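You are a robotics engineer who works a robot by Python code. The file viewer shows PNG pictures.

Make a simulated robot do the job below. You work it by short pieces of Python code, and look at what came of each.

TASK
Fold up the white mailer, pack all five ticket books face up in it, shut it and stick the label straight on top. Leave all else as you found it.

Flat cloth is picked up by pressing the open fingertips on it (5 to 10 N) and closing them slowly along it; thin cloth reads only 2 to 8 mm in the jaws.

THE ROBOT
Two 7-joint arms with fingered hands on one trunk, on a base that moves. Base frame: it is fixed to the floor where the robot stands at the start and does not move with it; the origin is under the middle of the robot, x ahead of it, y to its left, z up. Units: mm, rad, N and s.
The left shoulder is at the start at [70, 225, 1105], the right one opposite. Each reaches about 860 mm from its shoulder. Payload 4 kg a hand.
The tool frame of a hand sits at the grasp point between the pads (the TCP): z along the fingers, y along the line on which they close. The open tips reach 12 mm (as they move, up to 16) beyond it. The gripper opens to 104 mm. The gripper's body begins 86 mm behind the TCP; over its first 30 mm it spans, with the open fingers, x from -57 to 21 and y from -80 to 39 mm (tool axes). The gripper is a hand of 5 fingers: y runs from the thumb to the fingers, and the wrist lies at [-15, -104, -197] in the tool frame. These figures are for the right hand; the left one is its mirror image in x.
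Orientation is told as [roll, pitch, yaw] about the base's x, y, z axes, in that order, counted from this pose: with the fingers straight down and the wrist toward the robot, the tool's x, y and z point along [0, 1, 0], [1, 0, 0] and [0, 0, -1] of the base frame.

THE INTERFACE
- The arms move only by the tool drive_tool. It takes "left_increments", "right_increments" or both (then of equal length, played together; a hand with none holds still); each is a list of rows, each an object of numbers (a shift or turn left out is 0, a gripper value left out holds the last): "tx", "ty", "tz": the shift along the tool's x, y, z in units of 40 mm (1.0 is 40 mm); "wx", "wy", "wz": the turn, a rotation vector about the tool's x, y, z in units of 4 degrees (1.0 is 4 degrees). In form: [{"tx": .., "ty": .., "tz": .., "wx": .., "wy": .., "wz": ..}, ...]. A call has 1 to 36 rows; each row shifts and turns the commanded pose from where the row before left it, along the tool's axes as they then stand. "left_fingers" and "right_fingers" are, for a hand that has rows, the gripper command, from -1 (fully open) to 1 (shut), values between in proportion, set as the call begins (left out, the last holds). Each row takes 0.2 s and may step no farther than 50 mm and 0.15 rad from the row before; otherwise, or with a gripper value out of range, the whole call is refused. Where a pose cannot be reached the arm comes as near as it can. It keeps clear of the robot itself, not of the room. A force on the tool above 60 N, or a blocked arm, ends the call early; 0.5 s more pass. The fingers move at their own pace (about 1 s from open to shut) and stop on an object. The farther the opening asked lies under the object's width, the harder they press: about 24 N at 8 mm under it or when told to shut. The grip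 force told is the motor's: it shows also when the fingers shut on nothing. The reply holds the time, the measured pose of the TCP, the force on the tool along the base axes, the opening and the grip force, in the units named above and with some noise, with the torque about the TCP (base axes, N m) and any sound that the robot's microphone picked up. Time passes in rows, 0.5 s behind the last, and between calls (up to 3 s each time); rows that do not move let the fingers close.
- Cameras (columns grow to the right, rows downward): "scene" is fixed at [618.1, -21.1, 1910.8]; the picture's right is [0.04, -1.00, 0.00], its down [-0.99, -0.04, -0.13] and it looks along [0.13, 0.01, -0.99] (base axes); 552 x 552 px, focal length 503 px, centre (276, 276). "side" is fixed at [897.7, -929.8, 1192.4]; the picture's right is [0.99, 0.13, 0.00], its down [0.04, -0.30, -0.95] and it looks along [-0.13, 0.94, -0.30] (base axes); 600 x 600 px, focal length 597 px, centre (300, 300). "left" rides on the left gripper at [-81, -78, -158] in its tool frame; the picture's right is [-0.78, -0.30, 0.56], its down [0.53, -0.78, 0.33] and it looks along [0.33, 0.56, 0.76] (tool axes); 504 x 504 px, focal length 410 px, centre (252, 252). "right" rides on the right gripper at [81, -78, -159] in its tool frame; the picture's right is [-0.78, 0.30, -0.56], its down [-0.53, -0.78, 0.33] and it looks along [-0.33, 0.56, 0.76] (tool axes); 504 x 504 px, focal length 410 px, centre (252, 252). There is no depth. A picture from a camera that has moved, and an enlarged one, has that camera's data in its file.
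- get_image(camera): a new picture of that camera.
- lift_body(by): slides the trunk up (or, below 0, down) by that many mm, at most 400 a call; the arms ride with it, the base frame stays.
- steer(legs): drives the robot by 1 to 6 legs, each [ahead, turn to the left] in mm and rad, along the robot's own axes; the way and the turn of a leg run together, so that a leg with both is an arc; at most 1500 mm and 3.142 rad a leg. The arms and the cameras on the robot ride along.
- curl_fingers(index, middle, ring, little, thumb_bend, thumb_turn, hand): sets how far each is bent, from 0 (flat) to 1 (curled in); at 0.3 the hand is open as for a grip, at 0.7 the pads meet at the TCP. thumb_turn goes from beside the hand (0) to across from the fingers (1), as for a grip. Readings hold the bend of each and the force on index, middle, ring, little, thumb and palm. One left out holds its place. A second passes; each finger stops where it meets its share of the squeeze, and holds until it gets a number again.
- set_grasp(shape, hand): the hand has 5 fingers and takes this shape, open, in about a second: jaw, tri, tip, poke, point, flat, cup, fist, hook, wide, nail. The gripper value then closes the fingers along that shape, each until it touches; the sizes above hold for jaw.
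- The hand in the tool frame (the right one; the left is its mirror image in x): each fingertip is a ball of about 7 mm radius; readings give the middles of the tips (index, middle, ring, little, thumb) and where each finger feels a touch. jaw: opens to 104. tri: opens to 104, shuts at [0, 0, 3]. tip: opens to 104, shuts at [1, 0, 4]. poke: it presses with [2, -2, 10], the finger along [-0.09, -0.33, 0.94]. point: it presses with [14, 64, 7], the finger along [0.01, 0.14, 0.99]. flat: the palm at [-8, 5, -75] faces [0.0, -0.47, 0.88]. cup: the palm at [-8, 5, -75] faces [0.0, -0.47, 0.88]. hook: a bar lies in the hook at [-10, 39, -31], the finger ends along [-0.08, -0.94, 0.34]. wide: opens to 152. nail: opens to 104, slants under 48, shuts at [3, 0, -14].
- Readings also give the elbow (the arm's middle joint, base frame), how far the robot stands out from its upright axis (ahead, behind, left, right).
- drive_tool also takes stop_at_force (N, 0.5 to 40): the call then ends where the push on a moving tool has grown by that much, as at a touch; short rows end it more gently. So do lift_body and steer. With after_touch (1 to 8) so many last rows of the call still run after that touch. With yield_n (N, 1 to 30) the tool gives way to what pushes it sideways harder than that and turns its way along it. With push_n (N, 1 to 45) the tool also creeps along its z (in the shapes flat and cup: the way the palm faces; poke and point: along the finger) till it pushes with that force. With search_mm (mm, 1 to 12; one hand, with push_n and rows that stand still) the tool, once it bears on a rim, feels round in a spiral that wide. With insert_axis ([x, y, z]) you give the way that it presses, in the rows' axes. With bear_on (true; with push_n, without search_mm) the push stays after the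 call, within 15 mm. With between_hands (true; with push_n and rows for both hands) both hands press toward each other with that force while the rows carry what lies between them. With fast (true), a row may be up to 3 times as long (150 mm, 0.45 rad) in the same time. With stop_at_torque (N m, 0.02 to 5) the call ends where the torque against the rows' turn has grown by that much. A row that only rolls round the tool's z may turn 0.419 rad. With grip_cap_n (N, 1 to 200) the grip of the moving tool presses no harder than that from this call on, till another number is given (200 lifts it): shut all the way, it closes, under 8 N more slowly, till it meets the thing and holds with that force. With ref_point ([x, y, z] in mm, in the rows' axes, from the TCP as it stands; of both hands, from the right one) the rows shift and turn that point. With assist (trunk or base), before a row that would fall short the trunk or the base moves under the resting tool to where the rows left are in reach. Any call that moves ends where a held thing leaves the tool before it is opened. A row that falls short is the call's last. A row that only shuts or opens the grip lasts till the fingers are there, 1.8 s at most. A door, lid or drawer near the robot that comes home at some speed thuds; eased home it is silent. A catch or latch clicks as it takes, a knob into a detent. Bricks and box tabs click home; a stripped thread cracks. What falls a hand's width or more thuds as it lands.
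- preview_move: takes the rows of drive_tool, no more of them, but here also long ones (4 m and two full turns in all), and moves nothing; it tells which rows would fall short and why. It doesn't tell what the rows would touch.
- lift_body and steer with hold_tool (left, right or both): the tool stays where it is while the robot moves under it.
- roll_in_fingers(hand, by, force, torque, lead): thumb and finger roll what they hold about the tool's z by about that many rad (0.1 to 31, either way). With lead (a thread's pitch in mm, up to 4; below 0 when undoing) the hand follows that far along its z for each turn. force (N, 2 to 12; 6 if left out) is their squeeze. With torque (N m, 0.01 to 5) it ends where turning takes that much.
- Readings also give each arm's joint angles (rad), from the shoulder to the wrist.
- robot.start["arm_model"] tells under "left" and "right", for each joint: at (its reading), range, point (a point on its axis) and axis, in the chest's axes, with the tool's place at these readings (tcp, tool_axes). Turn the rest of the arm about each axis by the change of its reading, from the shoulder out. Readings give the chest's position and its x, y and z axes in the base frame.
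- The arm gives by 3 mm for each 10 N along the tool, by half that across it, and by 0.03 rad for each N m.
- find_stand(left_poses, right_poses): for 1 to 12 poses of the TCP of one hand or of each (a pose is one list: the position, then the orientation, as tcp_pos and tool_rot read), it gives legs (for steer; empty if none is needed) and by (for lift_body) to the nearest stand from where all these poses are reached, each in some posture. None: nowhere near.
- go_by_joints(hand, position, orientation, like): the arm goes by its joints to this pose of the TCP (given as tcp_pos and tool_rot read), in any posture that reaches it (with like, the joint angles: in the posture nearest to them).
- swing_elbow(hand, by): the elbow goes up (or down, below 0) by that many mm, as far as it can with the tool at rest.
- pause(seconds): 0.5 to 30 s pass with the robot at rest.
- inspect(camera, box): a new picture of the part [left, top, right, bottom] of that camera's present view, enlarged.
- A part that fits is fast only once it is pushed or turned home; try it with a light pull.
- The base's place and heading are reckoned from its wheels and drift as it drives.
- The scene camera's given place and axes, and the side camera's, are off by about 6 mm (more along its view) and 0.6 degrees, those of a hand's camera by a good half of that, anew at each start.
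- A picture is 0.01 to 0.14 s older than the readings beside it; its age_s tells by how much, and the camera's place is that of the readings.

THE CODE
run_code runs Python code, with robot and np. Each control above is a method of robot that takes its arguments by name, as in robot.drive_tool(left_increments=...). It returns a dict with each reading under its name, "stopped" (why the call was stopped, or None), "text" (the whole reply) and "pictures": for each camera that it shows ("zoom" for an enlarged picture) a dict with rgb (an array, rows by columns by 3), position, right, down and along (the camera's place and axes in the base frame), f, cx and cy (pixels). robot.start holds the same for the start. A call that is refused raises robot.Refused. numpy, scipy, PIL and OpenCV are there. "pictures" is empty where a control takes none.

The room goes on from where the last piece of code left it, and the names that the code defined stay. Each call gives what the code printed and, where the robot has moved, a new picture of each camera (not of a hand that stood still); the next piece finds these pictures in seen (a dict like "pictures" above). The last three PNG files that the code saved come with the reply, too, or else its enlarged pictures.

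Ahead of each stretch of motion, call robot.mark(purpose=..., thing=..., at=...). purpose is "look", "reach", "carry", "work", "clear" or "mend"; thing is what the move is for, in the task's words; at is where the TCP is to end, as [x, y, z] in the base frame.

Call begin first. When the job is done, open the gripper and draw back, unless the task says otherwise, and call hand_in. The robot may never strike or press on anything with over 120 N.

Request:
begin()

```text
The code runs in /workdir/runs/start0.
time: 0.0
left_tcp_pos: [504.1, 279.5, 1051.7]
left_tool_rot: [0.001, -0.001, 0.0]
left_ft_force: [-0.4, -0.3, 0.7]
left_moment: [0.01, 0.0, 0.0]
left_finger_gap: 103.8
left_gripper_force: 0.1
left_shape: jaw
left_bend: [0.3, 0.3, 0.3, 0.3, 0.3, 0.97]
left_finger forces: [0.0, 0.1, 0.1, 0.0, 0.0, 0.0]
left_fingertips: [[-5.6, 57.9, 2.6], [11.0, 58.3, 4.5], [28.4, 60.5, -0.3], [43.2, 56.6, -19.3], [-0.1, -58.9, 2.0]]
left_joint angles: [1.08, 0.806, -0.375, 2.051, 1.002, -2.009, 0.665]
left_elbow: [285.1, 454.0, 1011.2]
right_tcp_pos: [425.9, -113.6, 993.7]
right_tool_rot: [0.002, -0.001, -0.001]
right_ft_force: [0.6, -0.7, 0.7]
right_moment: [-0.02, 0.01, -0.01]
right_finger_gap: 103.4
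right_gripper_force: 0.0
right_shape: jaw
right_bend: [0.3, 0.3, 0.3, 0.3, 0.3, 0.97]
right_finger forces: [0.1, 0.1, 0.0, 0.0, 0.0, 0.0]
right_fingertips: [[6.2, 58.4, 3.1], [-11.2, 59.7, 4.0], [-27.9, 58.9, -0.4], [-42.9, 56.6, -19.0], [0.6, -58.8, 2.2]]
right_joint angles: [1.335, 0.63, -0.979, 2.356, 1.042, -2.011, 1.391]
right_elbow: [340.7, -405.1, 1052.8]
trunk travel left (down, up): [-600.0, 340.0]
robot x, y, heading: [1.2, 1.8, -0.003]
stands out: [580.0, 270.0, 539.0, 482.0]
chest position: [-0.0, -1.1, 1104.3]
chest axes: [[1.0, 0.0, -0.0002], [0.0, 1.0, -0.0001], [0.0002, 0.0001, 1.0]]
at 0 s; pictures: scene, right, left, side
```

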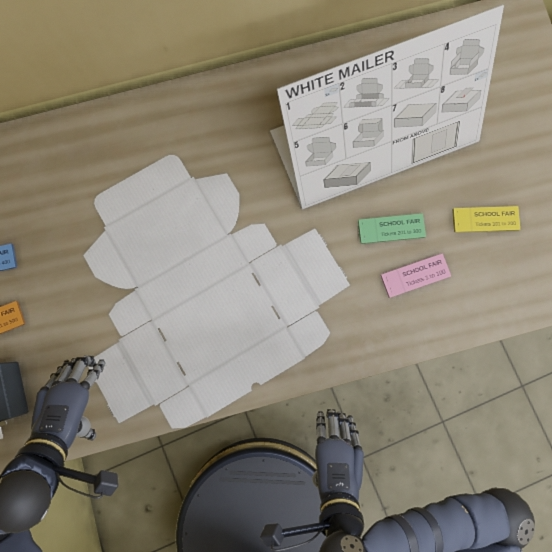

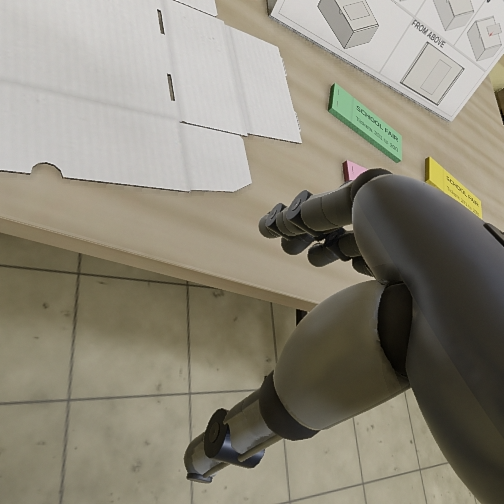

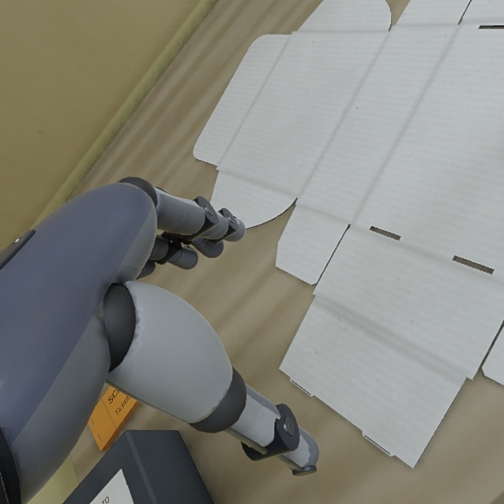

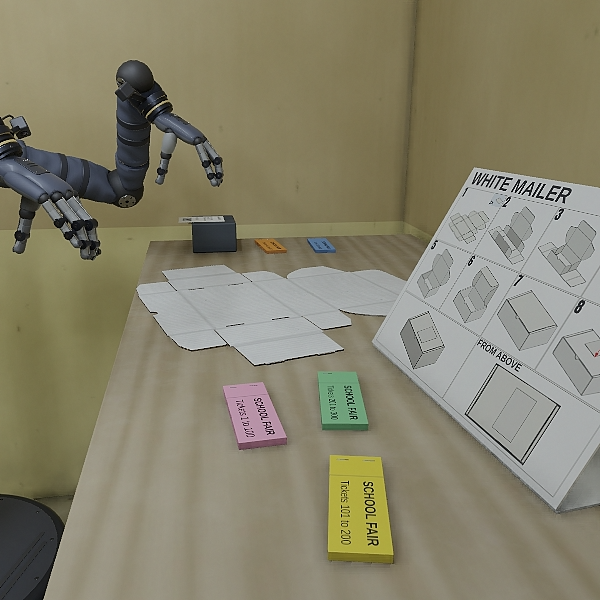

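```python
from PIL import Image
import json
print(robot.start.keys())
print(json.dumps(robot.start['arm_model'], default=lambda o: np.array(o).tolist())[:3000])
r=robot.inspect(camera='scene', box=[270,0,510,215])
Image.fromarray(r['pictures']['zoom']['rgb']).save('a.png')
print({k:(v if k!='rgb' else v.shape) for k,v in r['pictures']['zoom'].items()})
r=robot.inspect(camera='side', box=[360,150,600,520])
Image.fromarray(r['pictures']['zoom']['rgb']).save('b.png')
r=robot.inspect(camera='scene', box=[70,140,370,440])
Image.fromarray(r['pictures']['zoom']['rgb']).save('c.png')
```

```text
dict_keys(['stopped', 'text', 'time', 'left_tcp_pos', 'left_tool_rot', 'left_ft_force', 'left_moment', 'left_finger_gap', 'left_gripper_force', 'left_shape', 'left_bend', 'left_finger forces', 'left_fingertips', 'left_joint angles', 'left_elbow', 'right_tcp_pos', 'right_tool_rot', 'right_ft_force', 'right_moment', 'right_finger_gap', 'right_gripper_force', 'right_shape', 'right_bend', 'right_finger forces', 'right_fingertips', 'right_joint angles', 'right_elbow', 'trunk travel left (down, up)', 'robot x, y, heading', 'stands out', 'chest position', 'chest axes', 'pictures', 'arm_model'])
{"left": {"at": [1.07966, 0.80617, -0.37559, 2.05146, 1.00269, -2.00905, 0.66497], "range": [[-1.15192, 2.96706], [-0.40143, 2.56563], [-2.56563, 2.56563], [0.03491, 2.51327], [-2.86234, 2.86234], [-2.00713, 2.00713], [-3.00197, 3.00197]], "point": [[69.8, 154.9, 0.1], [69.8, 224.9, 0.1], [130.2, 296.4, -32.2], [284.7, 458.0, -93.7], [332.9, 413.0, -16.9], [399.0, 295.2, 144.9], [432.1, 295.2, 101.0]], "axis": [[0.0, -1.0, -0.0001], [0.4715, -0.0001, 0.8819], [-0.6105, -0.7217, 0.3263], [0.4191, -0.6439, -0.6401], [-0.3136, 0.5589, -0.7676], [-0.4927, -0.7869, -0.3716], [-0.6019, -0.0003, 0.7986]], "slides":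 [false, false, false, false, false, false, false], "tcp": [503.4, 280.3, -52.3], "tool_axes": [[-0.0001, 1.0, 0.0003], [1.0, 0.0001, 0.0001], [0.0001, 0.0003, -1.0]]}, "right": {"at": [1.33448, 0.63024, -0.97843, 2.35637, 1.04161, -2.0101, 1.39173], "range": [[-1.15192, 2.96706], [-0.40143, 2.56563], [-2.56563, 2.56563], [0.03491, 2.51327], [-2.86234, 2.86234], [-2.00713, 2.00713], [-3.00197, 3.00197]], "point": [[69.8, -155.1, 0.1], [69.8, -225.1, 0.1], [147.6, -283.4, -18.6], [341.1, -406.1, -53.7], [348.2, -316.6, -7.0], [321.4, -128.9, 85.0], [354.5, -128.9, 41.1]], "axis": [[0.0, -1.0, -0.0001], [-0.2339, 0.0001, -0.9723], [0.7855, -0.5893, -0.189], [-0.1259, -0.4512, 0.8835], [-0.1272, 0.8906, 0.4367], [0.7857, -0.1782, 0.5923], [0.602, 0.0, -0.7985]], "slides": [false, false, false, false, false, false, false], "tcp": [425.9, -113.9, -112.2], "tool_axes": [[0.0002, 1.0, 0.0001], [1.0, -0.0002, 0.0002], [0.0002, 0.0001, -1.0]]}}
{'position': array([ 618.1,  -21.1, 1910.8]), 'right': array([ 0.0387, -0.9993,  0.    ]), 'down': array([-0.9909, -0.0384, -0.1287]), 'along': array([ 0.1286,  0.005 , -0.9917]), 'f': 1157.2, 'cx': 13.8, 'cy': 634.8, 'age_s': 0.111, 'rgb': (552, 552, 3)}
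at 0 s; pictures: a.png, b.png, c.png
```

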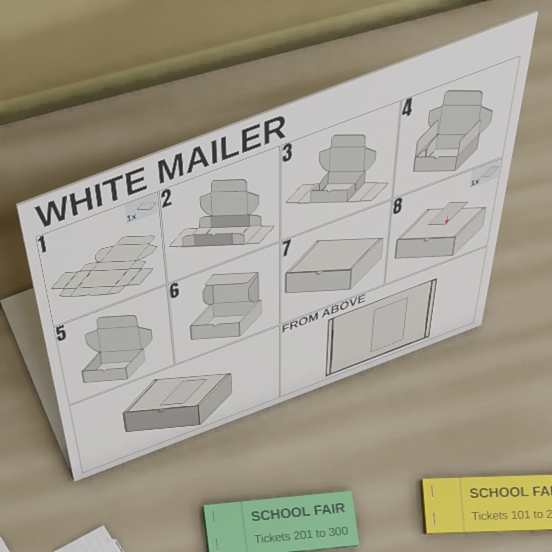

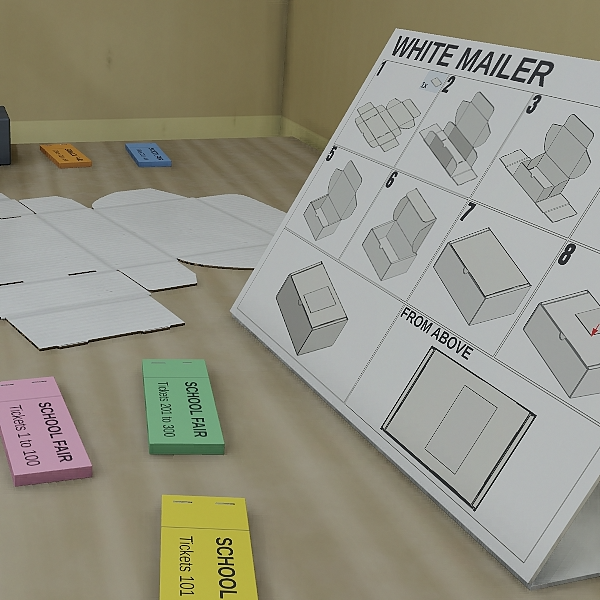

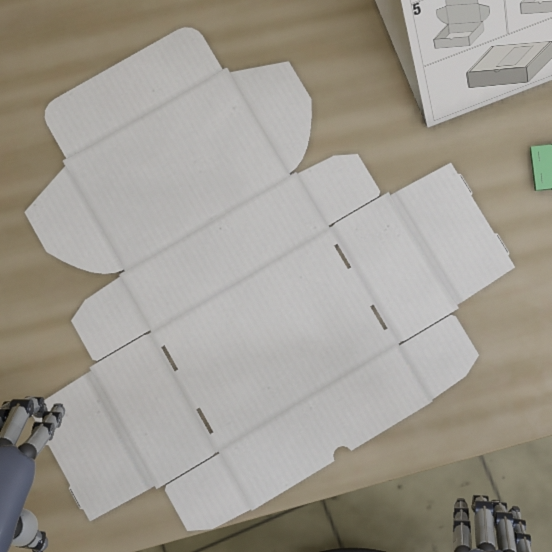

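```python
def zoom(cam, box, name=None, scale=None):
    r=robot.inspect(camera=cam, box=box)
    p=r['pictures']['zoom']
    if name:
        im=Image.fromarray(p['rgb'])
        if scale: im=im.resize((int(im.width*scale),int(im.height*scale)),Image.LANCZOS)
        im.save(name)
    return p
zoom('scene',[285,60,395,170],'a.png',1.8)
zoom('scene',[385,25,495,135],'b.png',1.8)
zoom('scene',[305,105,465,205],'c.png',1.8)
```

```text
at 0 s; pictures: a.png, b.png, c.png
```

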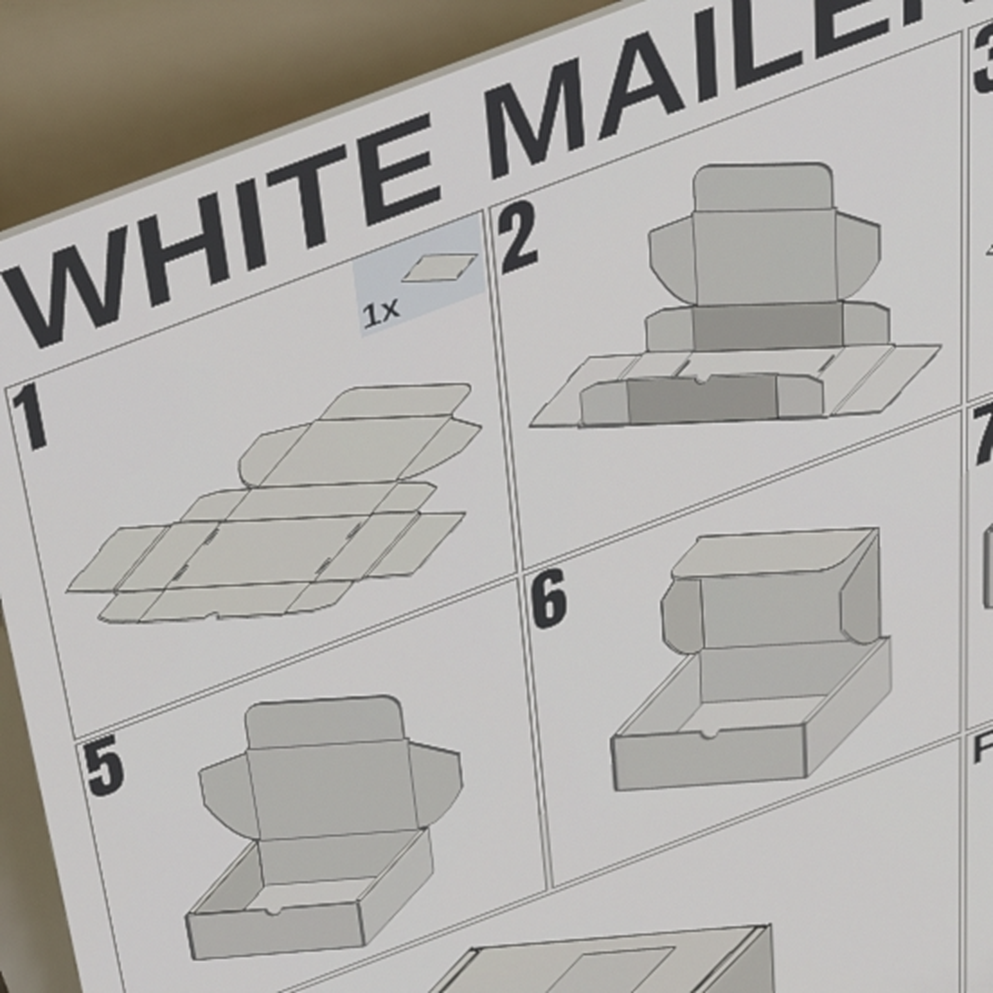

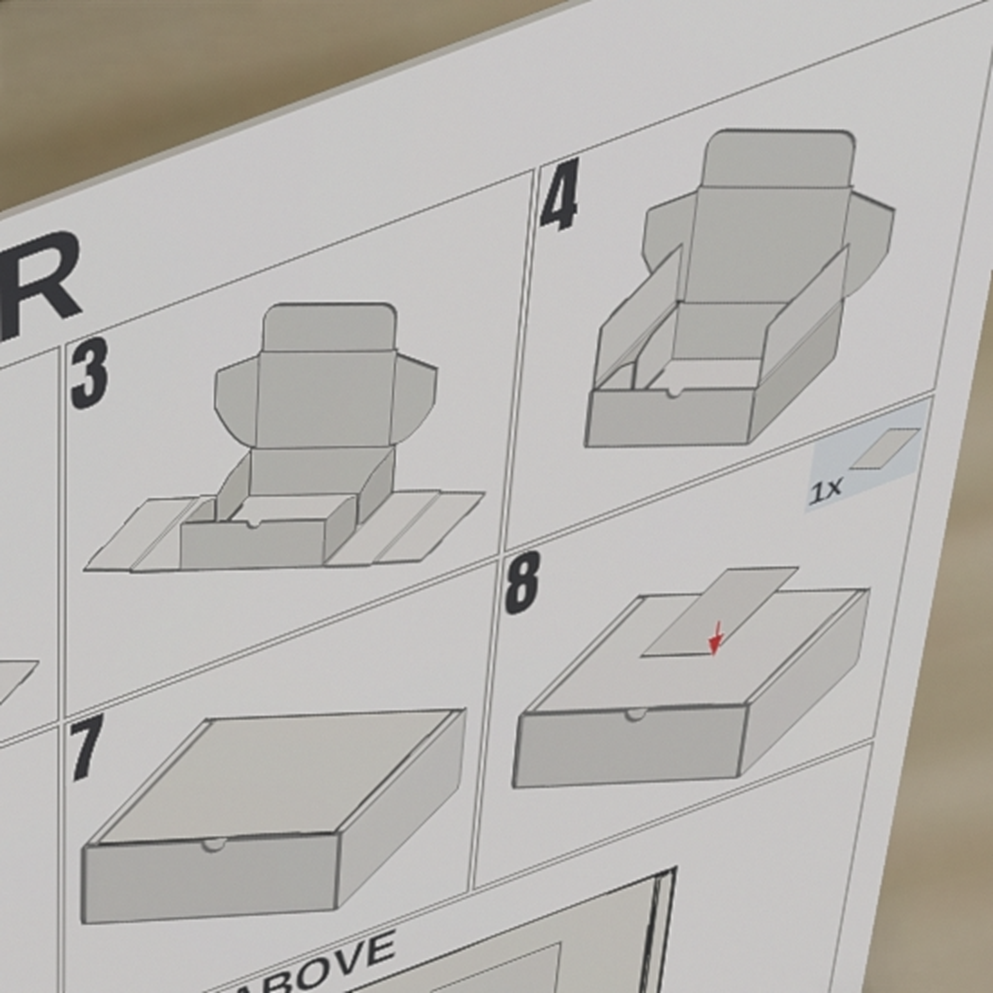

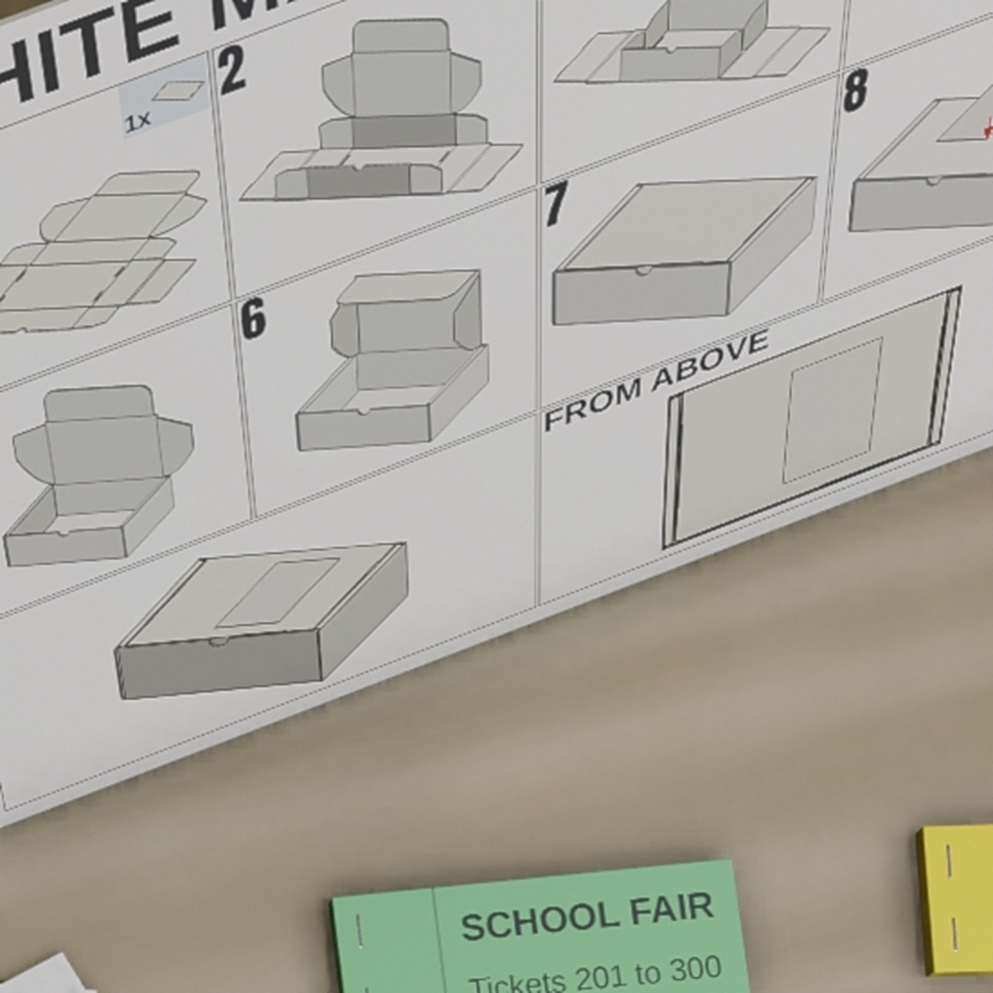

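```python
zoom('side',[165,185,265,285],'a.png',1.5)
zoom('side',[125,200,425,420],'b.png',1.8)
zoom('scene',[0,230,230,460],'c.png',1.8)
```

```text
at 0 s; pictures: a.png, b.png, c.png
```

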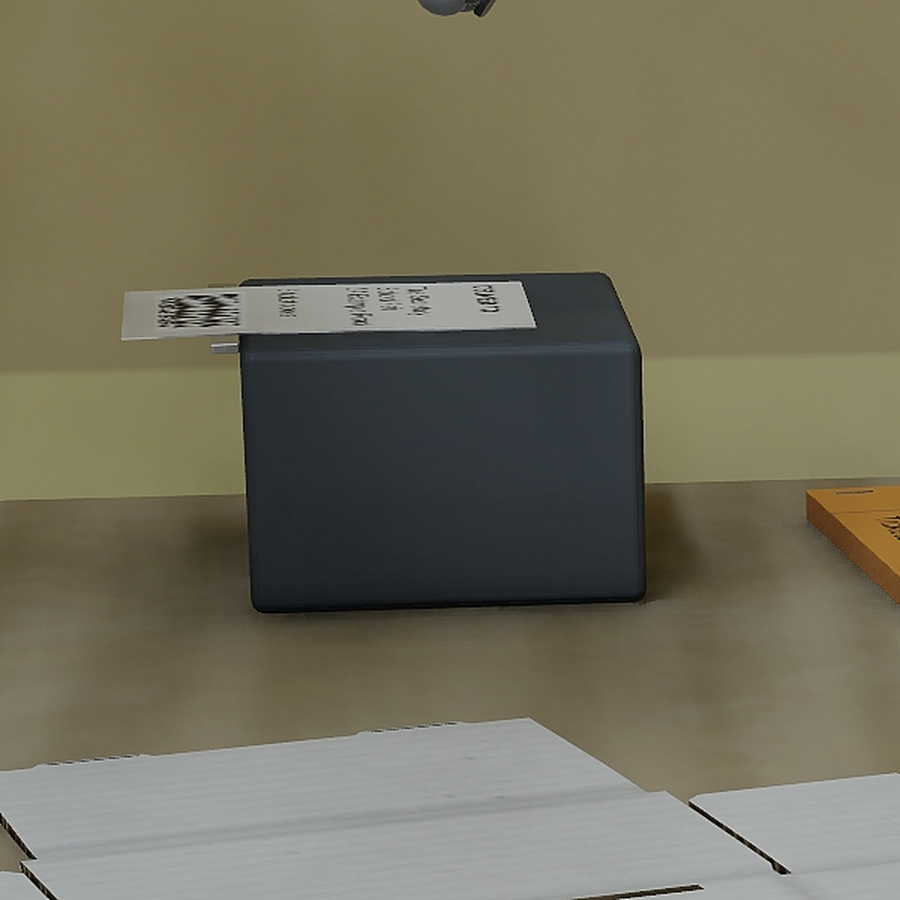

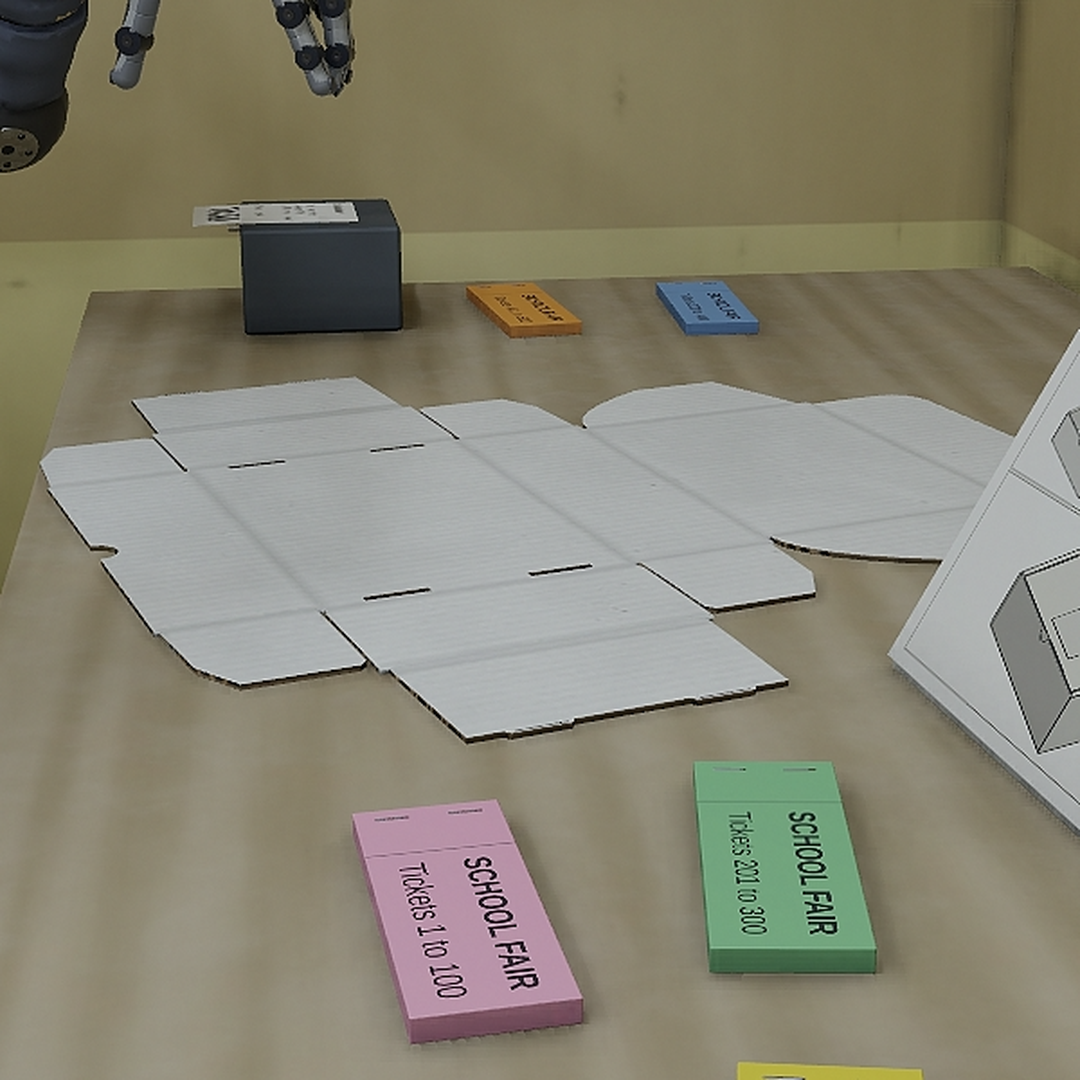

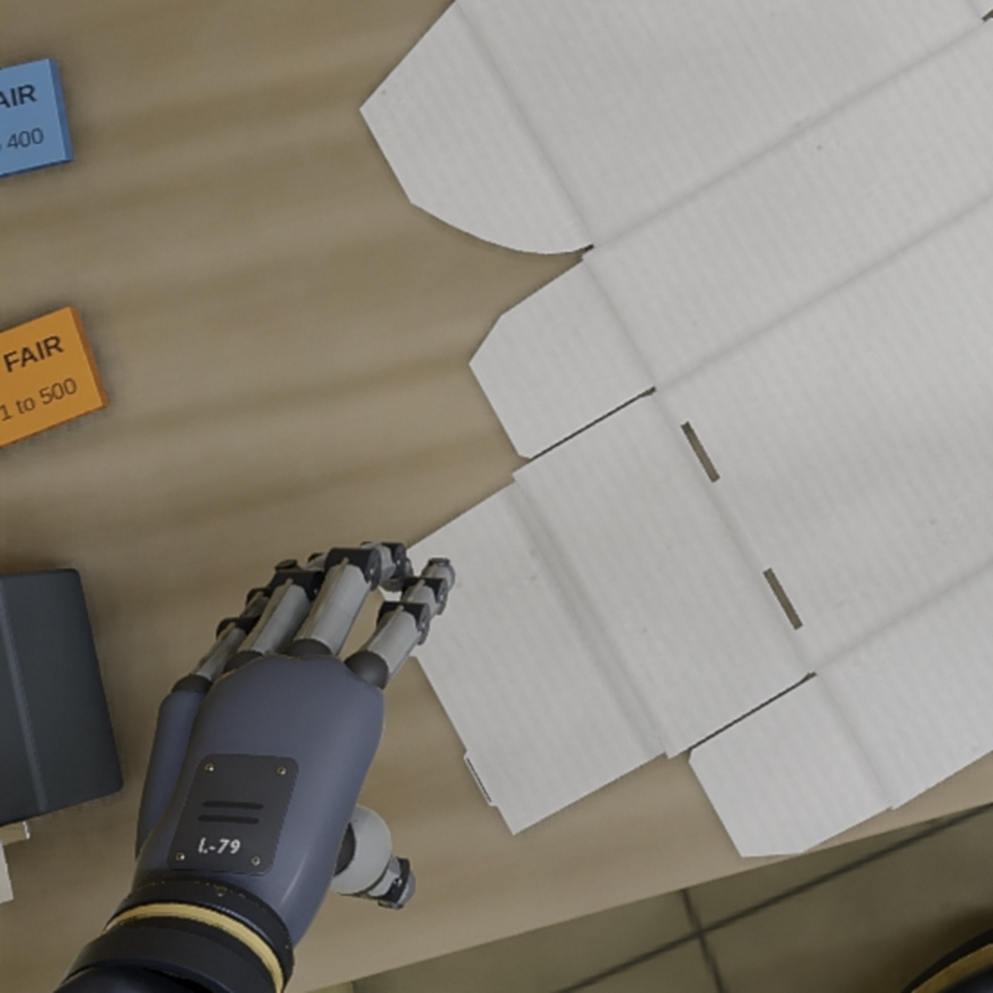

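```python
import cv2
from scipy.spatial.transform import Rotation as Rot
np.set_printoptions(precision=1, suppress=True, linewidth=160)
def ray(p,u,v):
    d=np.array(p['along'])+np.array(p['right'])*(u-p['cx'])/p['f']+np.array(p['down'])*(v-p['cy'])/p['f']
    return np.array(p['position'],float), d/np.linalg.norm(d)
def onz(p,u,v,z):
    o,d=ray(p,u,v); return o+d*(z-o[2])/d[2]
def proj(p,X):
    X=np.atleast_2d(X)-np.array(p['position'])
    zz=X@np.array(p['along'])
    return np.stack([p['cx']+p['f']*(X@np.array(p['right']))/zz, p['cy']+p['f']*(X@np.array(p['down']))/zz],1)
def tri(obs):
    A=np.zeros((3,3));b=np.zeros(3)
    for p,u,v in obs:
        o,d=ray(p,u,v);M=np.eye(3)-np.outer(d,d);A+=M;b+=M@o
    X=np.linalg.solve(A,b)
    res=[np.linalg.norm(np.cross(X-ray(p,u,v)[0],ray(p,u,v)[1])) for p,u,v in obs]
    return X,np.array(res)
P0=robot.start['pictures']
for k,p in P0.items(): print(k,{a:b for a,b in p.items() if a!='rgb'})
def up(p,name,s=2):
    im=Image.fromarray(p['rgb']); im.resize((im.width*s,im.height*s),Image.LANCZOS).save(name)
up(P0['left'],'a.png');up(P0['right'],'b.png')
pz=zoom('scene',[70,140,370,440]); up(pz,'c.png')
```

```text
scene {'position': array([ 618.1,  -21.1, 1910.8]), 'right': array([ 0., -1.,  0.]), 'down': array([-1. , -0. , -0.1]), 'along': array([ 0.1,  0. , -1. ]), 'f': 503.1, 'cx': 276.0, 'cy': 276.0, 'age_s': 0.111}
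right {'position': array([ 347. ,  -31.3, 1153.5]), 'right': array([ 0.3, -0.8,  0.6]), 'down': array([-0.8, -0.5, -0.3]), 'along': array([ 0.6, -0.3, -0.8]), 'f': 410.0, 'cx': 252.0, 'cy': 252.0, 'age_s': 0.128}
left {'position': array([ 426.2,  199. , 1210.8]), 'right': array([-0.3, -0.8, -0.6]), 'down': array([-0.8,  0.5, -0.3]), 'along': array([ 0.6,  0.3, -0.8]), 'f': 410.0, 'cx': 252.0, 'cy': 252.0, 'age_s': 0.109}
side {'position': array([ 897.7, -929.8, 1192.4]), 'right': array([1. , 0.1, 0. ]), 'down': array([ 0. , -0.3, -1. ]), 'along': array([-0.1,  0.9, -0.3]), 'f': 597.0, 'cx': 300.0, 'cy': 300.0, 'age_s': 0.139}
at 0 s; pictures: a.png, b.png, c.png
```

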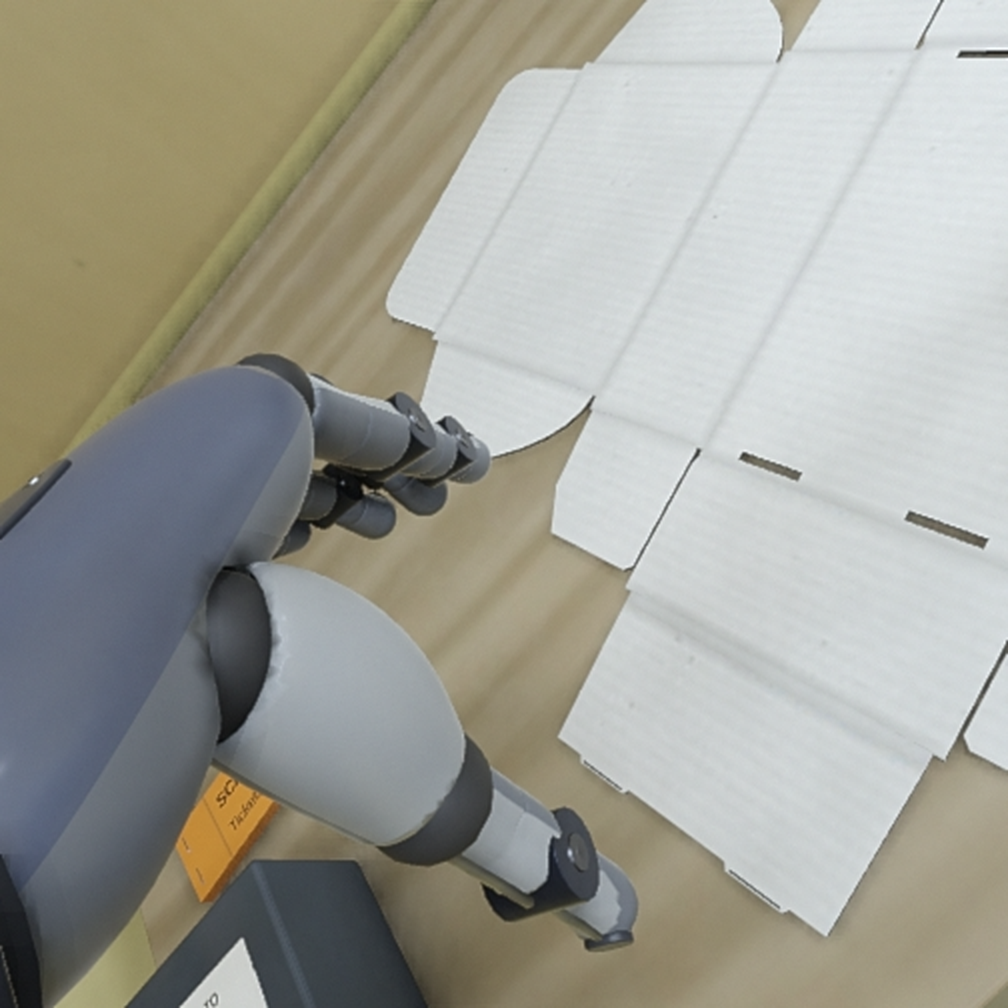

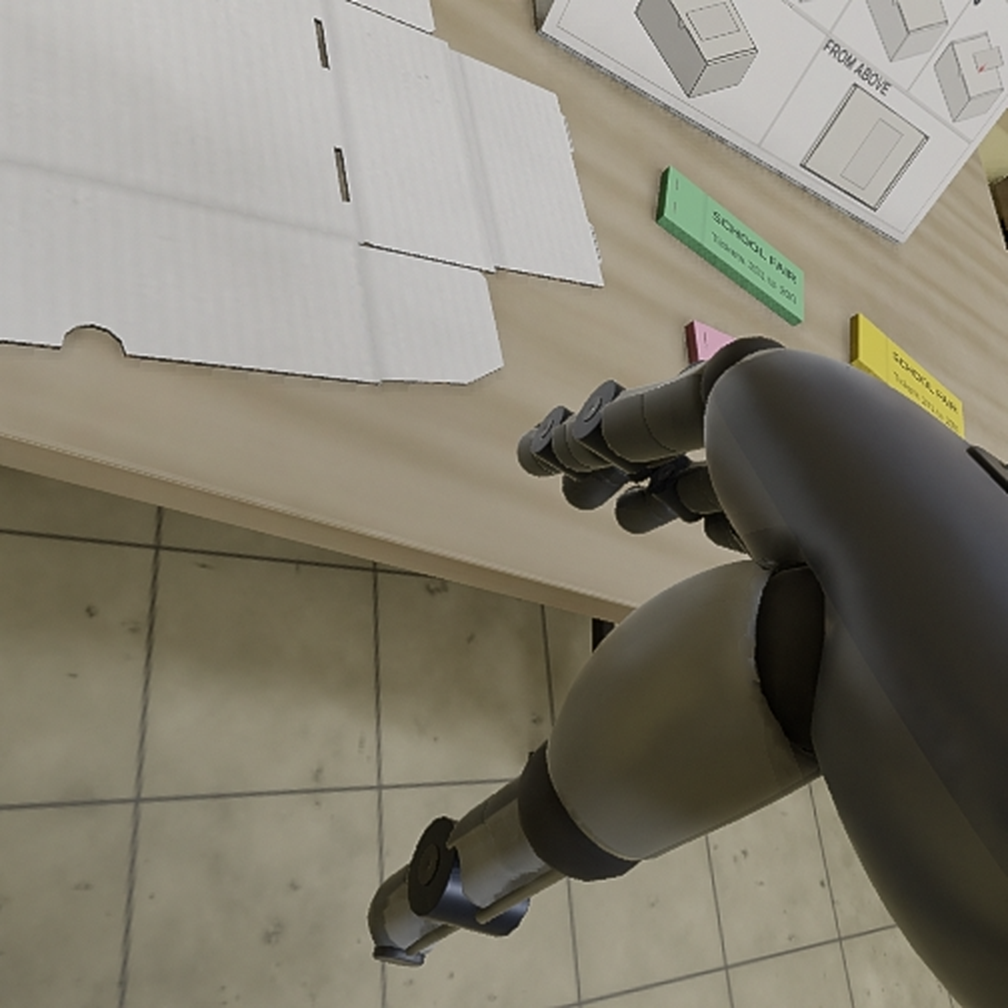

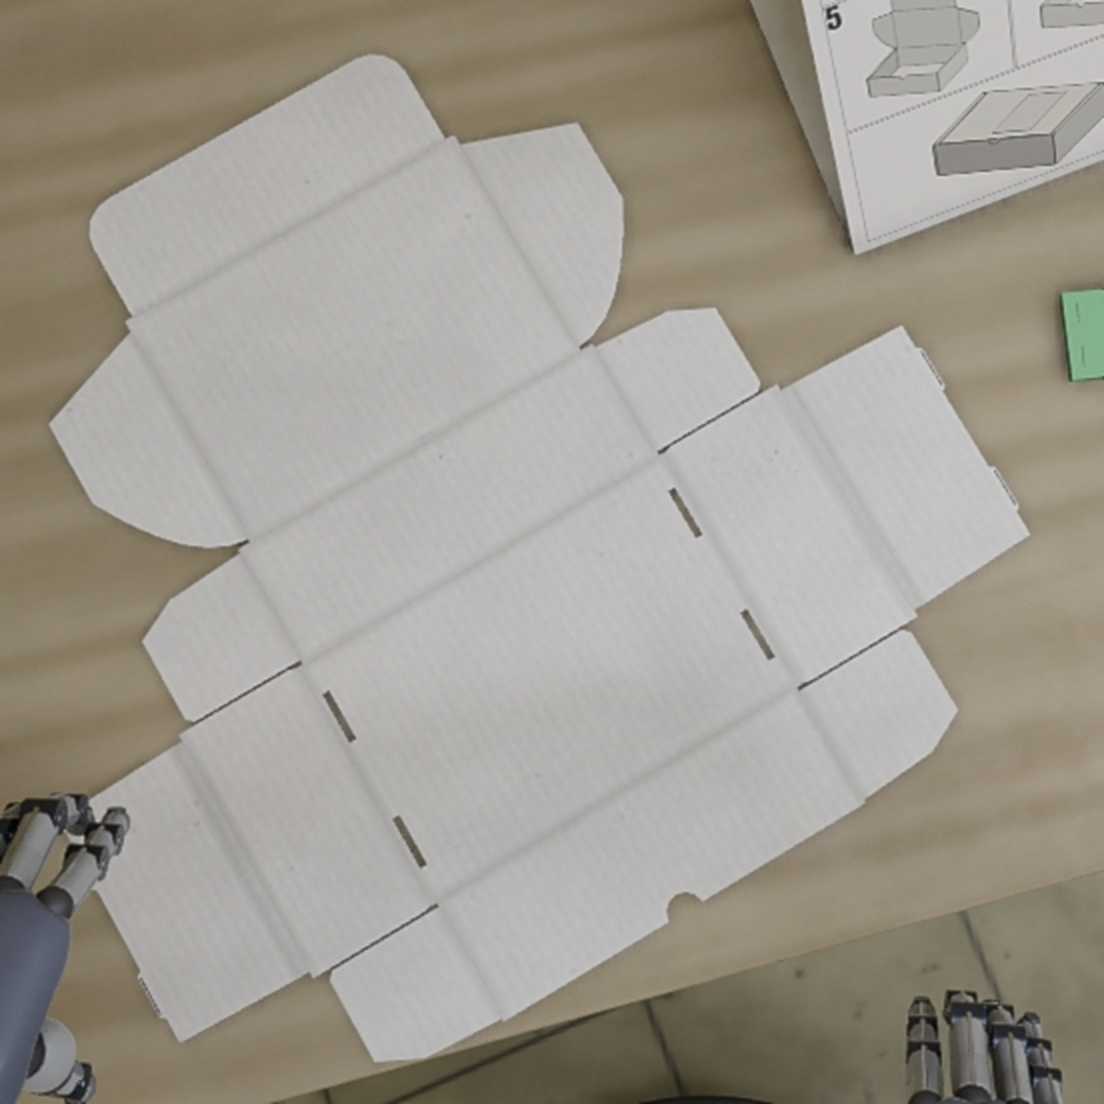

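```python
ps=zoom('side',[125,200,425,420])
print(ps['rgb'].shape, ps['f'],ps['cx'],ps['cy'])
# scene zoom coordinates (2x), side zoom (1.8x), left(2x), right(2x)
S=lambda u,v:(pz,u/2,v/2); D=lambda u,v:(ps,u/1.8,v/1.8); Lc=lambda u,v:(P0['left'],u/2,v/2); Rc=lambda u,v:(P0['right'],u/2,v/2)
pts={
'slotLB':[S(339.5,716),D(397,447.5),Lc(771,466)],
'slotLF':[S(409.5,842),D(257,464),Lc(947,529.5)],
'slotRB':[S(685,512.5),D(560,570),Rc(322,43)],
'slotRF':[S(758,634.5),D(397,594),Rc(342,174.5)],
'LinF':[S(183,1042),D(132,400),Lc(828,936)],
'RinF':[S(1029,534),D(467,739),Rc(603,285)],
'RinB':[S(902,326),D(788,681),Rc(557,95)],
'earRF':[S(958,709),D(240,684),Rc(503,368)],
'earLB':[S(142,641),D(503,399),Lc(552,533)],
}
for k,o in pts.items():
    X,res=tri(o); X2,_=tri(o[:2]); X3,_=tri([o[0],o[2]]);X4,_=tri(o[1:])
    print(k,X,res,X2,X3,X4)
```

```text
(600, 600, 3) 1194.1 350.0 280.0
slotLB [616.7 218.1 851.1] [6.2 7.5 3.1] [616.5 215.3 851.7] [623.2 220.6 840.9] [612.9 219.3 852.1]
slotLF [548.5 173.4 851.4] [5.4 7.6 3.3] [548.  170.9 852. ] [553.6 175.1 841.7] [545.2 174.4 852.3]
slotRB [741.9  25.8 853.4] [4.7 7.4 3.8] [741.2  24.8 850.9] [746.4  27.1 854.1] [738.2  25.6 854.1]
slotRF [673.5 -19.5 853.5] [4.7 7.3 3.3] [672.6 -20.3 851.5] [678.1 -18.1 853. ] [669.9 -19.7 854.4]
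LinF [433.7 292.  852.3] [6.1 8.  3.4] [433.5 289.2 852.8] [435.7 300.6 826.6] [430.4 292.8 852.8]
RinF [ 738.3 -173.3  853.5] [3.7 7.5 4.3] [ 737.  -173.8  850.3] [ 741.5 -171.8  856.2] [ 735.8 -173.6  854. ]
RinB [857.5 -95.8 853.4] [3.3 7.2 4.5] [856.7 -96.5 850. ] [860.2 -94.7 856.6] [854.8 -95.7 853.6]
earRF [ 635.6 -135.8  853.6] [5.1 7.2 2.4] [ 634.6 -135.9  851.9] [ 640.1 -134.9  852.3] [ 632.2 -136.4  854.6]
earLB [654.6 334.1 850.3] [6.5 6.4 2.4] [654.9 331.3 851. ] [661.3 338.7 839.7] [650.6 334.6 851.2]
at 0 s; pictures: 012_zoom.png
```

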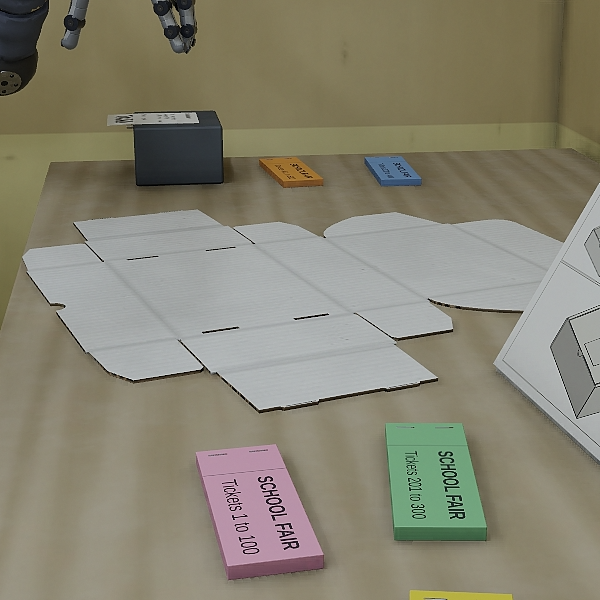

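```python
def rectify(p, org, ex, ey, xr, yr, s=2.0, grid=None):
    # image: columns along ex, rows along -ey
    xs=np.arange(xr[0],xr[1],1/s); ys=np.arange(yr[1],yr[0],-1/s)
    XX,YY=np.meshgrid(xs,ys)
    W=org+XX[...,None]*ex+YY[...,None]*ey
    uv=proj(p,W.reshape(-1,3)).reshape(XX.shape+(2,)).astype(np.float32)-0.5
    im=cv2.remap(p['rgb'],uv[...,0],uv[...,1],cv2.INTER_CUBIC)
    im=np.ascontiguousarray(im)
    if grid:
        for x in np.arange(np.ceil(xr[0]/grid)*grid,xr[1],grid):
            c=int((x-xr[0])*s); cv2.line(im,(c,0),(c,8),(255,0,0),1); cv2.putText(im,str(int(x)),(c-12,20),0,0.35,(255,0,0),1)
        for y in np.arange(np.ceil(yr[0]/grid)*grid,yr[1],grid):
            c=int((yr[1]-y)*s); cv2.line(im,(0,c),(8,c),(255,0,0),1); cv2.putText(im,str(int(y)),(10,c+4),0,0.35,(255,0,0),1)
        for x in np.arange(np.ceil(xr[0]/grid)*grid,xr[1],grid):
            for y in np.arange(np.ceil(yr[0]/grid)*grid,yr[1],grid):
                cv2.circle(im,(int((x-xr[0])*s),int((yr[1]-y)*s)),1,(255,0,0),-1)
    return im
sl={k:onz(*pts[k][0],853) for k in ['slotLB','slotLF','slotRB','slotRF']}
print(sl)
C=sum(sl.values())/4
ex=(sl['slotRB']+sl['slotRF']-sl['slotLB']-sl['slotLF']); print(np.linalg.norm(ex)/2); ex/=np.linalg.norm(ex)
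ey=np.cross([0,0,1],ex); print(C,ex*100,ey*100,np.degrees(np.arctan2(ey[1],ey[0])))
im=rectify(pz,C,ex,ey,(-300,300),(-180,400),2.0,50); Image.fromarray(im).save('a.png')
```

```text
{'slotLB': array([622.8, 216.8, 853. ]), 'slotLF': array([554. , 172.7, 853. ]), 'slotRB': array([746.6,  25.9, 853. ]), 'slotRF': array([678.2, -18.8, 853. ])}
227.81153343686168
[650.4  99.2 853. ] [ 54.4 -83.9   0. ] [83.9 54.4 -0. ] 32.969467621690164
at 0 s; pictures: a.png
```

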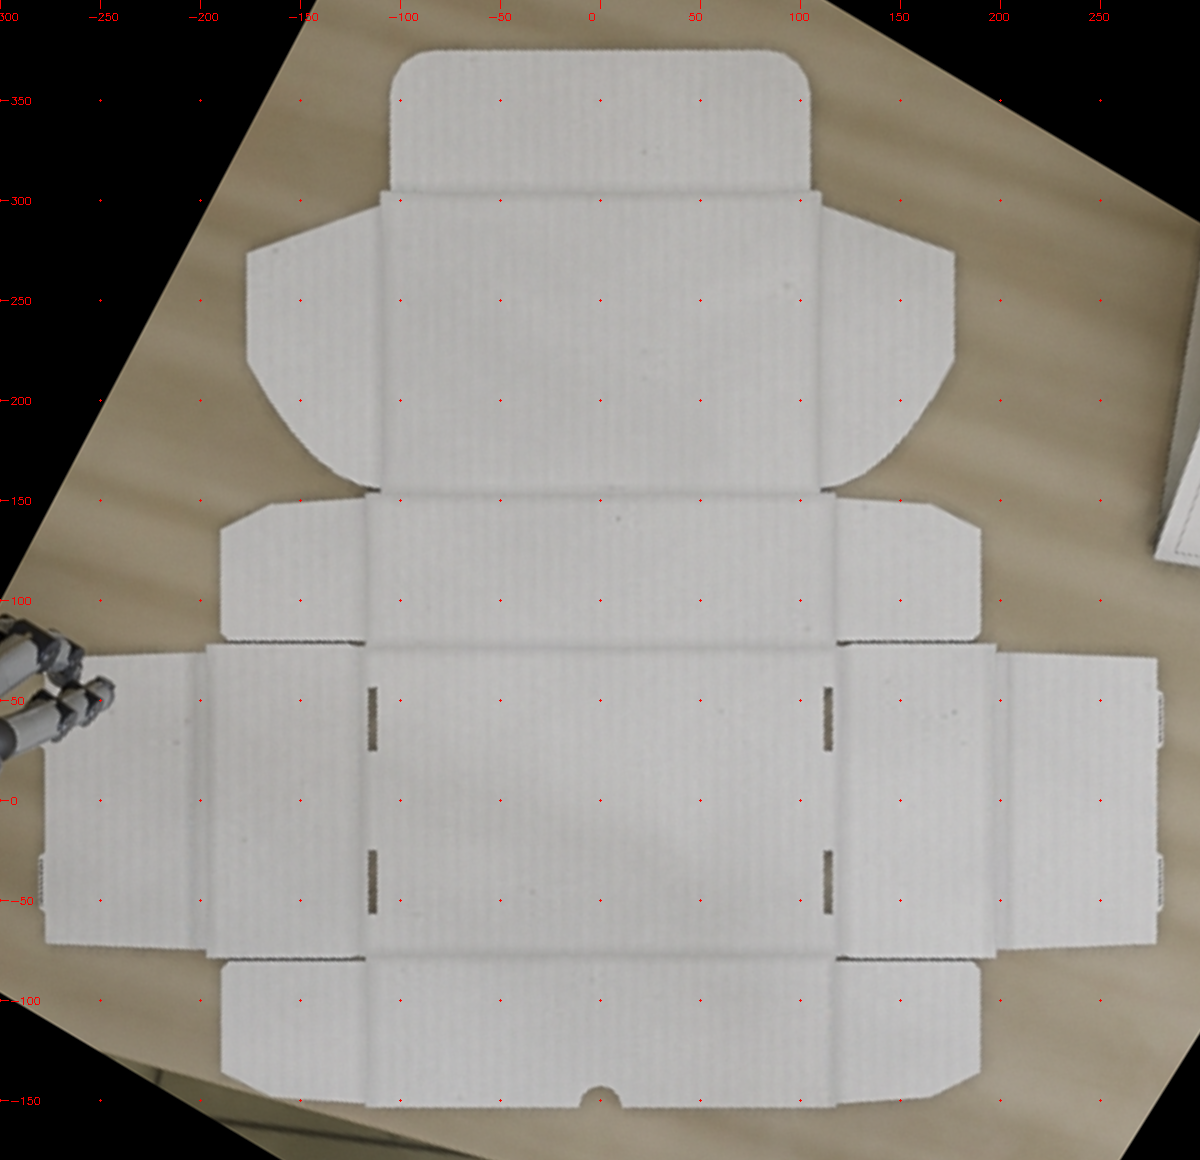

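```python
zoom('side',[250,300,360,380],'a.png',1.6)
zoom('right',[170,390,280,500],'b.png',1.6)
zoom('right',[245,170,355,280],'c.png',1.6)
```

```text
at 0 s; pictures: a.png, b.png, c.png
```

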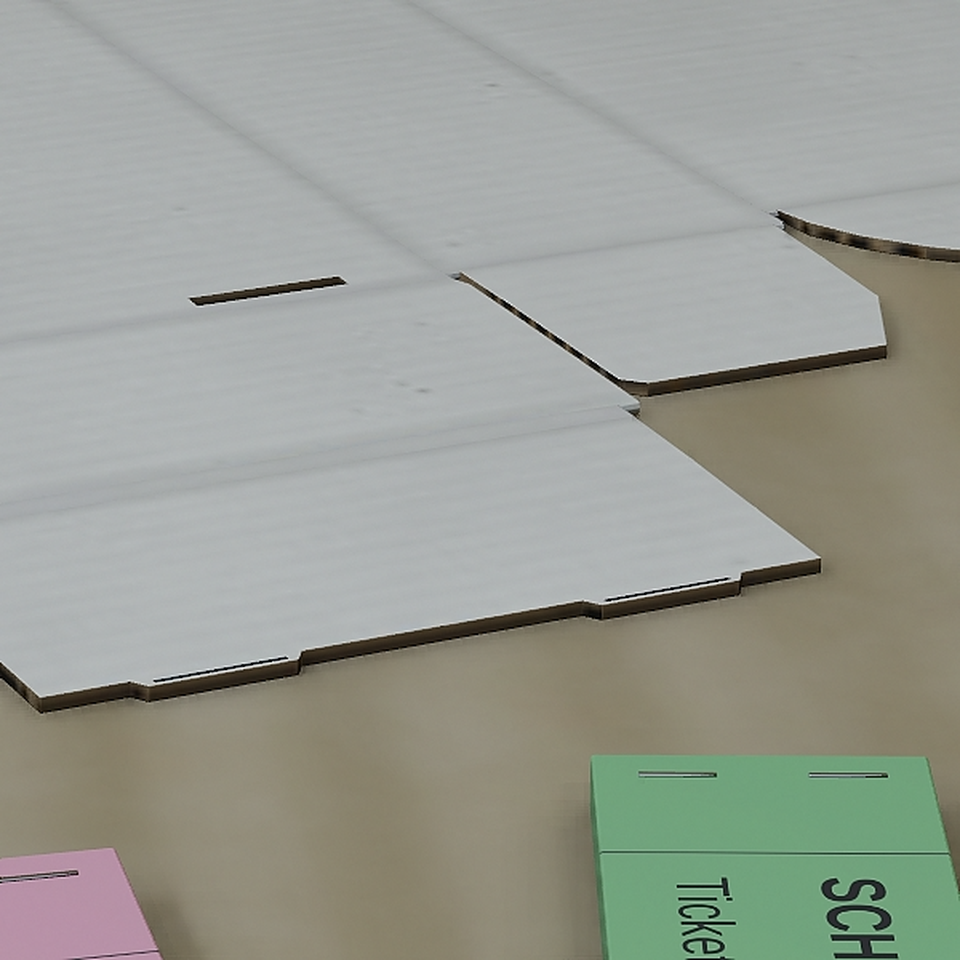

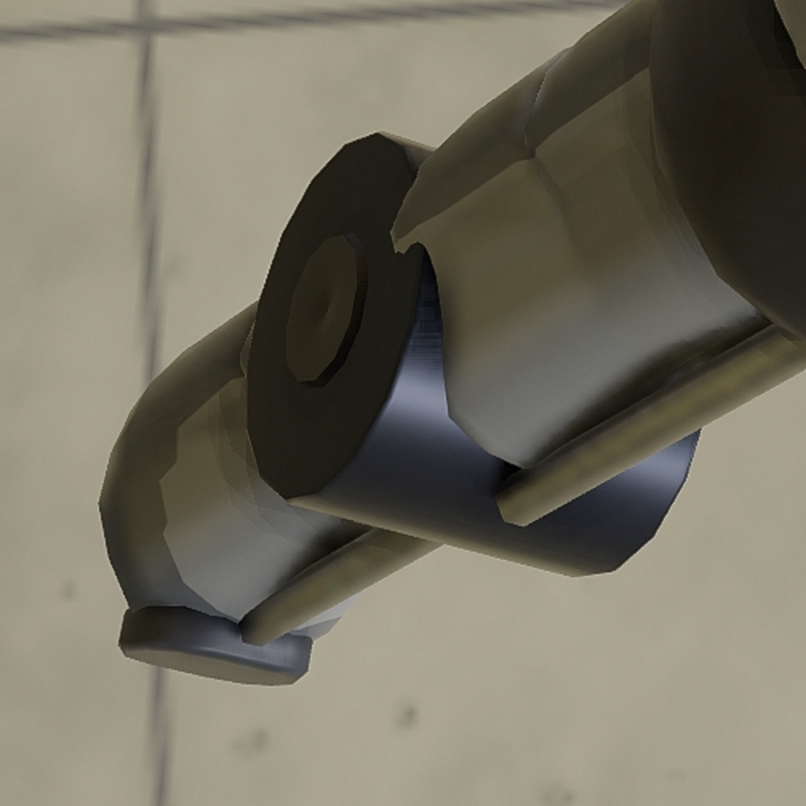

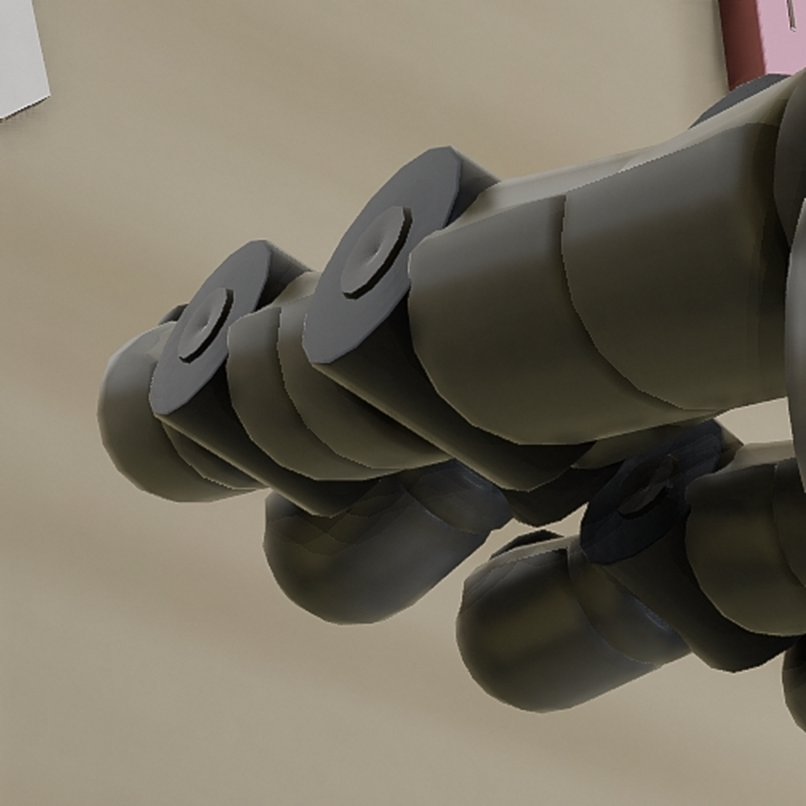

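```python
zR=zoom('side',[5,175,105,275],'a.png',1.6)
zL=zoom('side',[140,100,240,200],'b.png',1.6)
zS=zoom('scene',[290,395,390,495],'c.png',1.6)
```

```text
at 0 s; pictures: a.png, b.png, c.png
```

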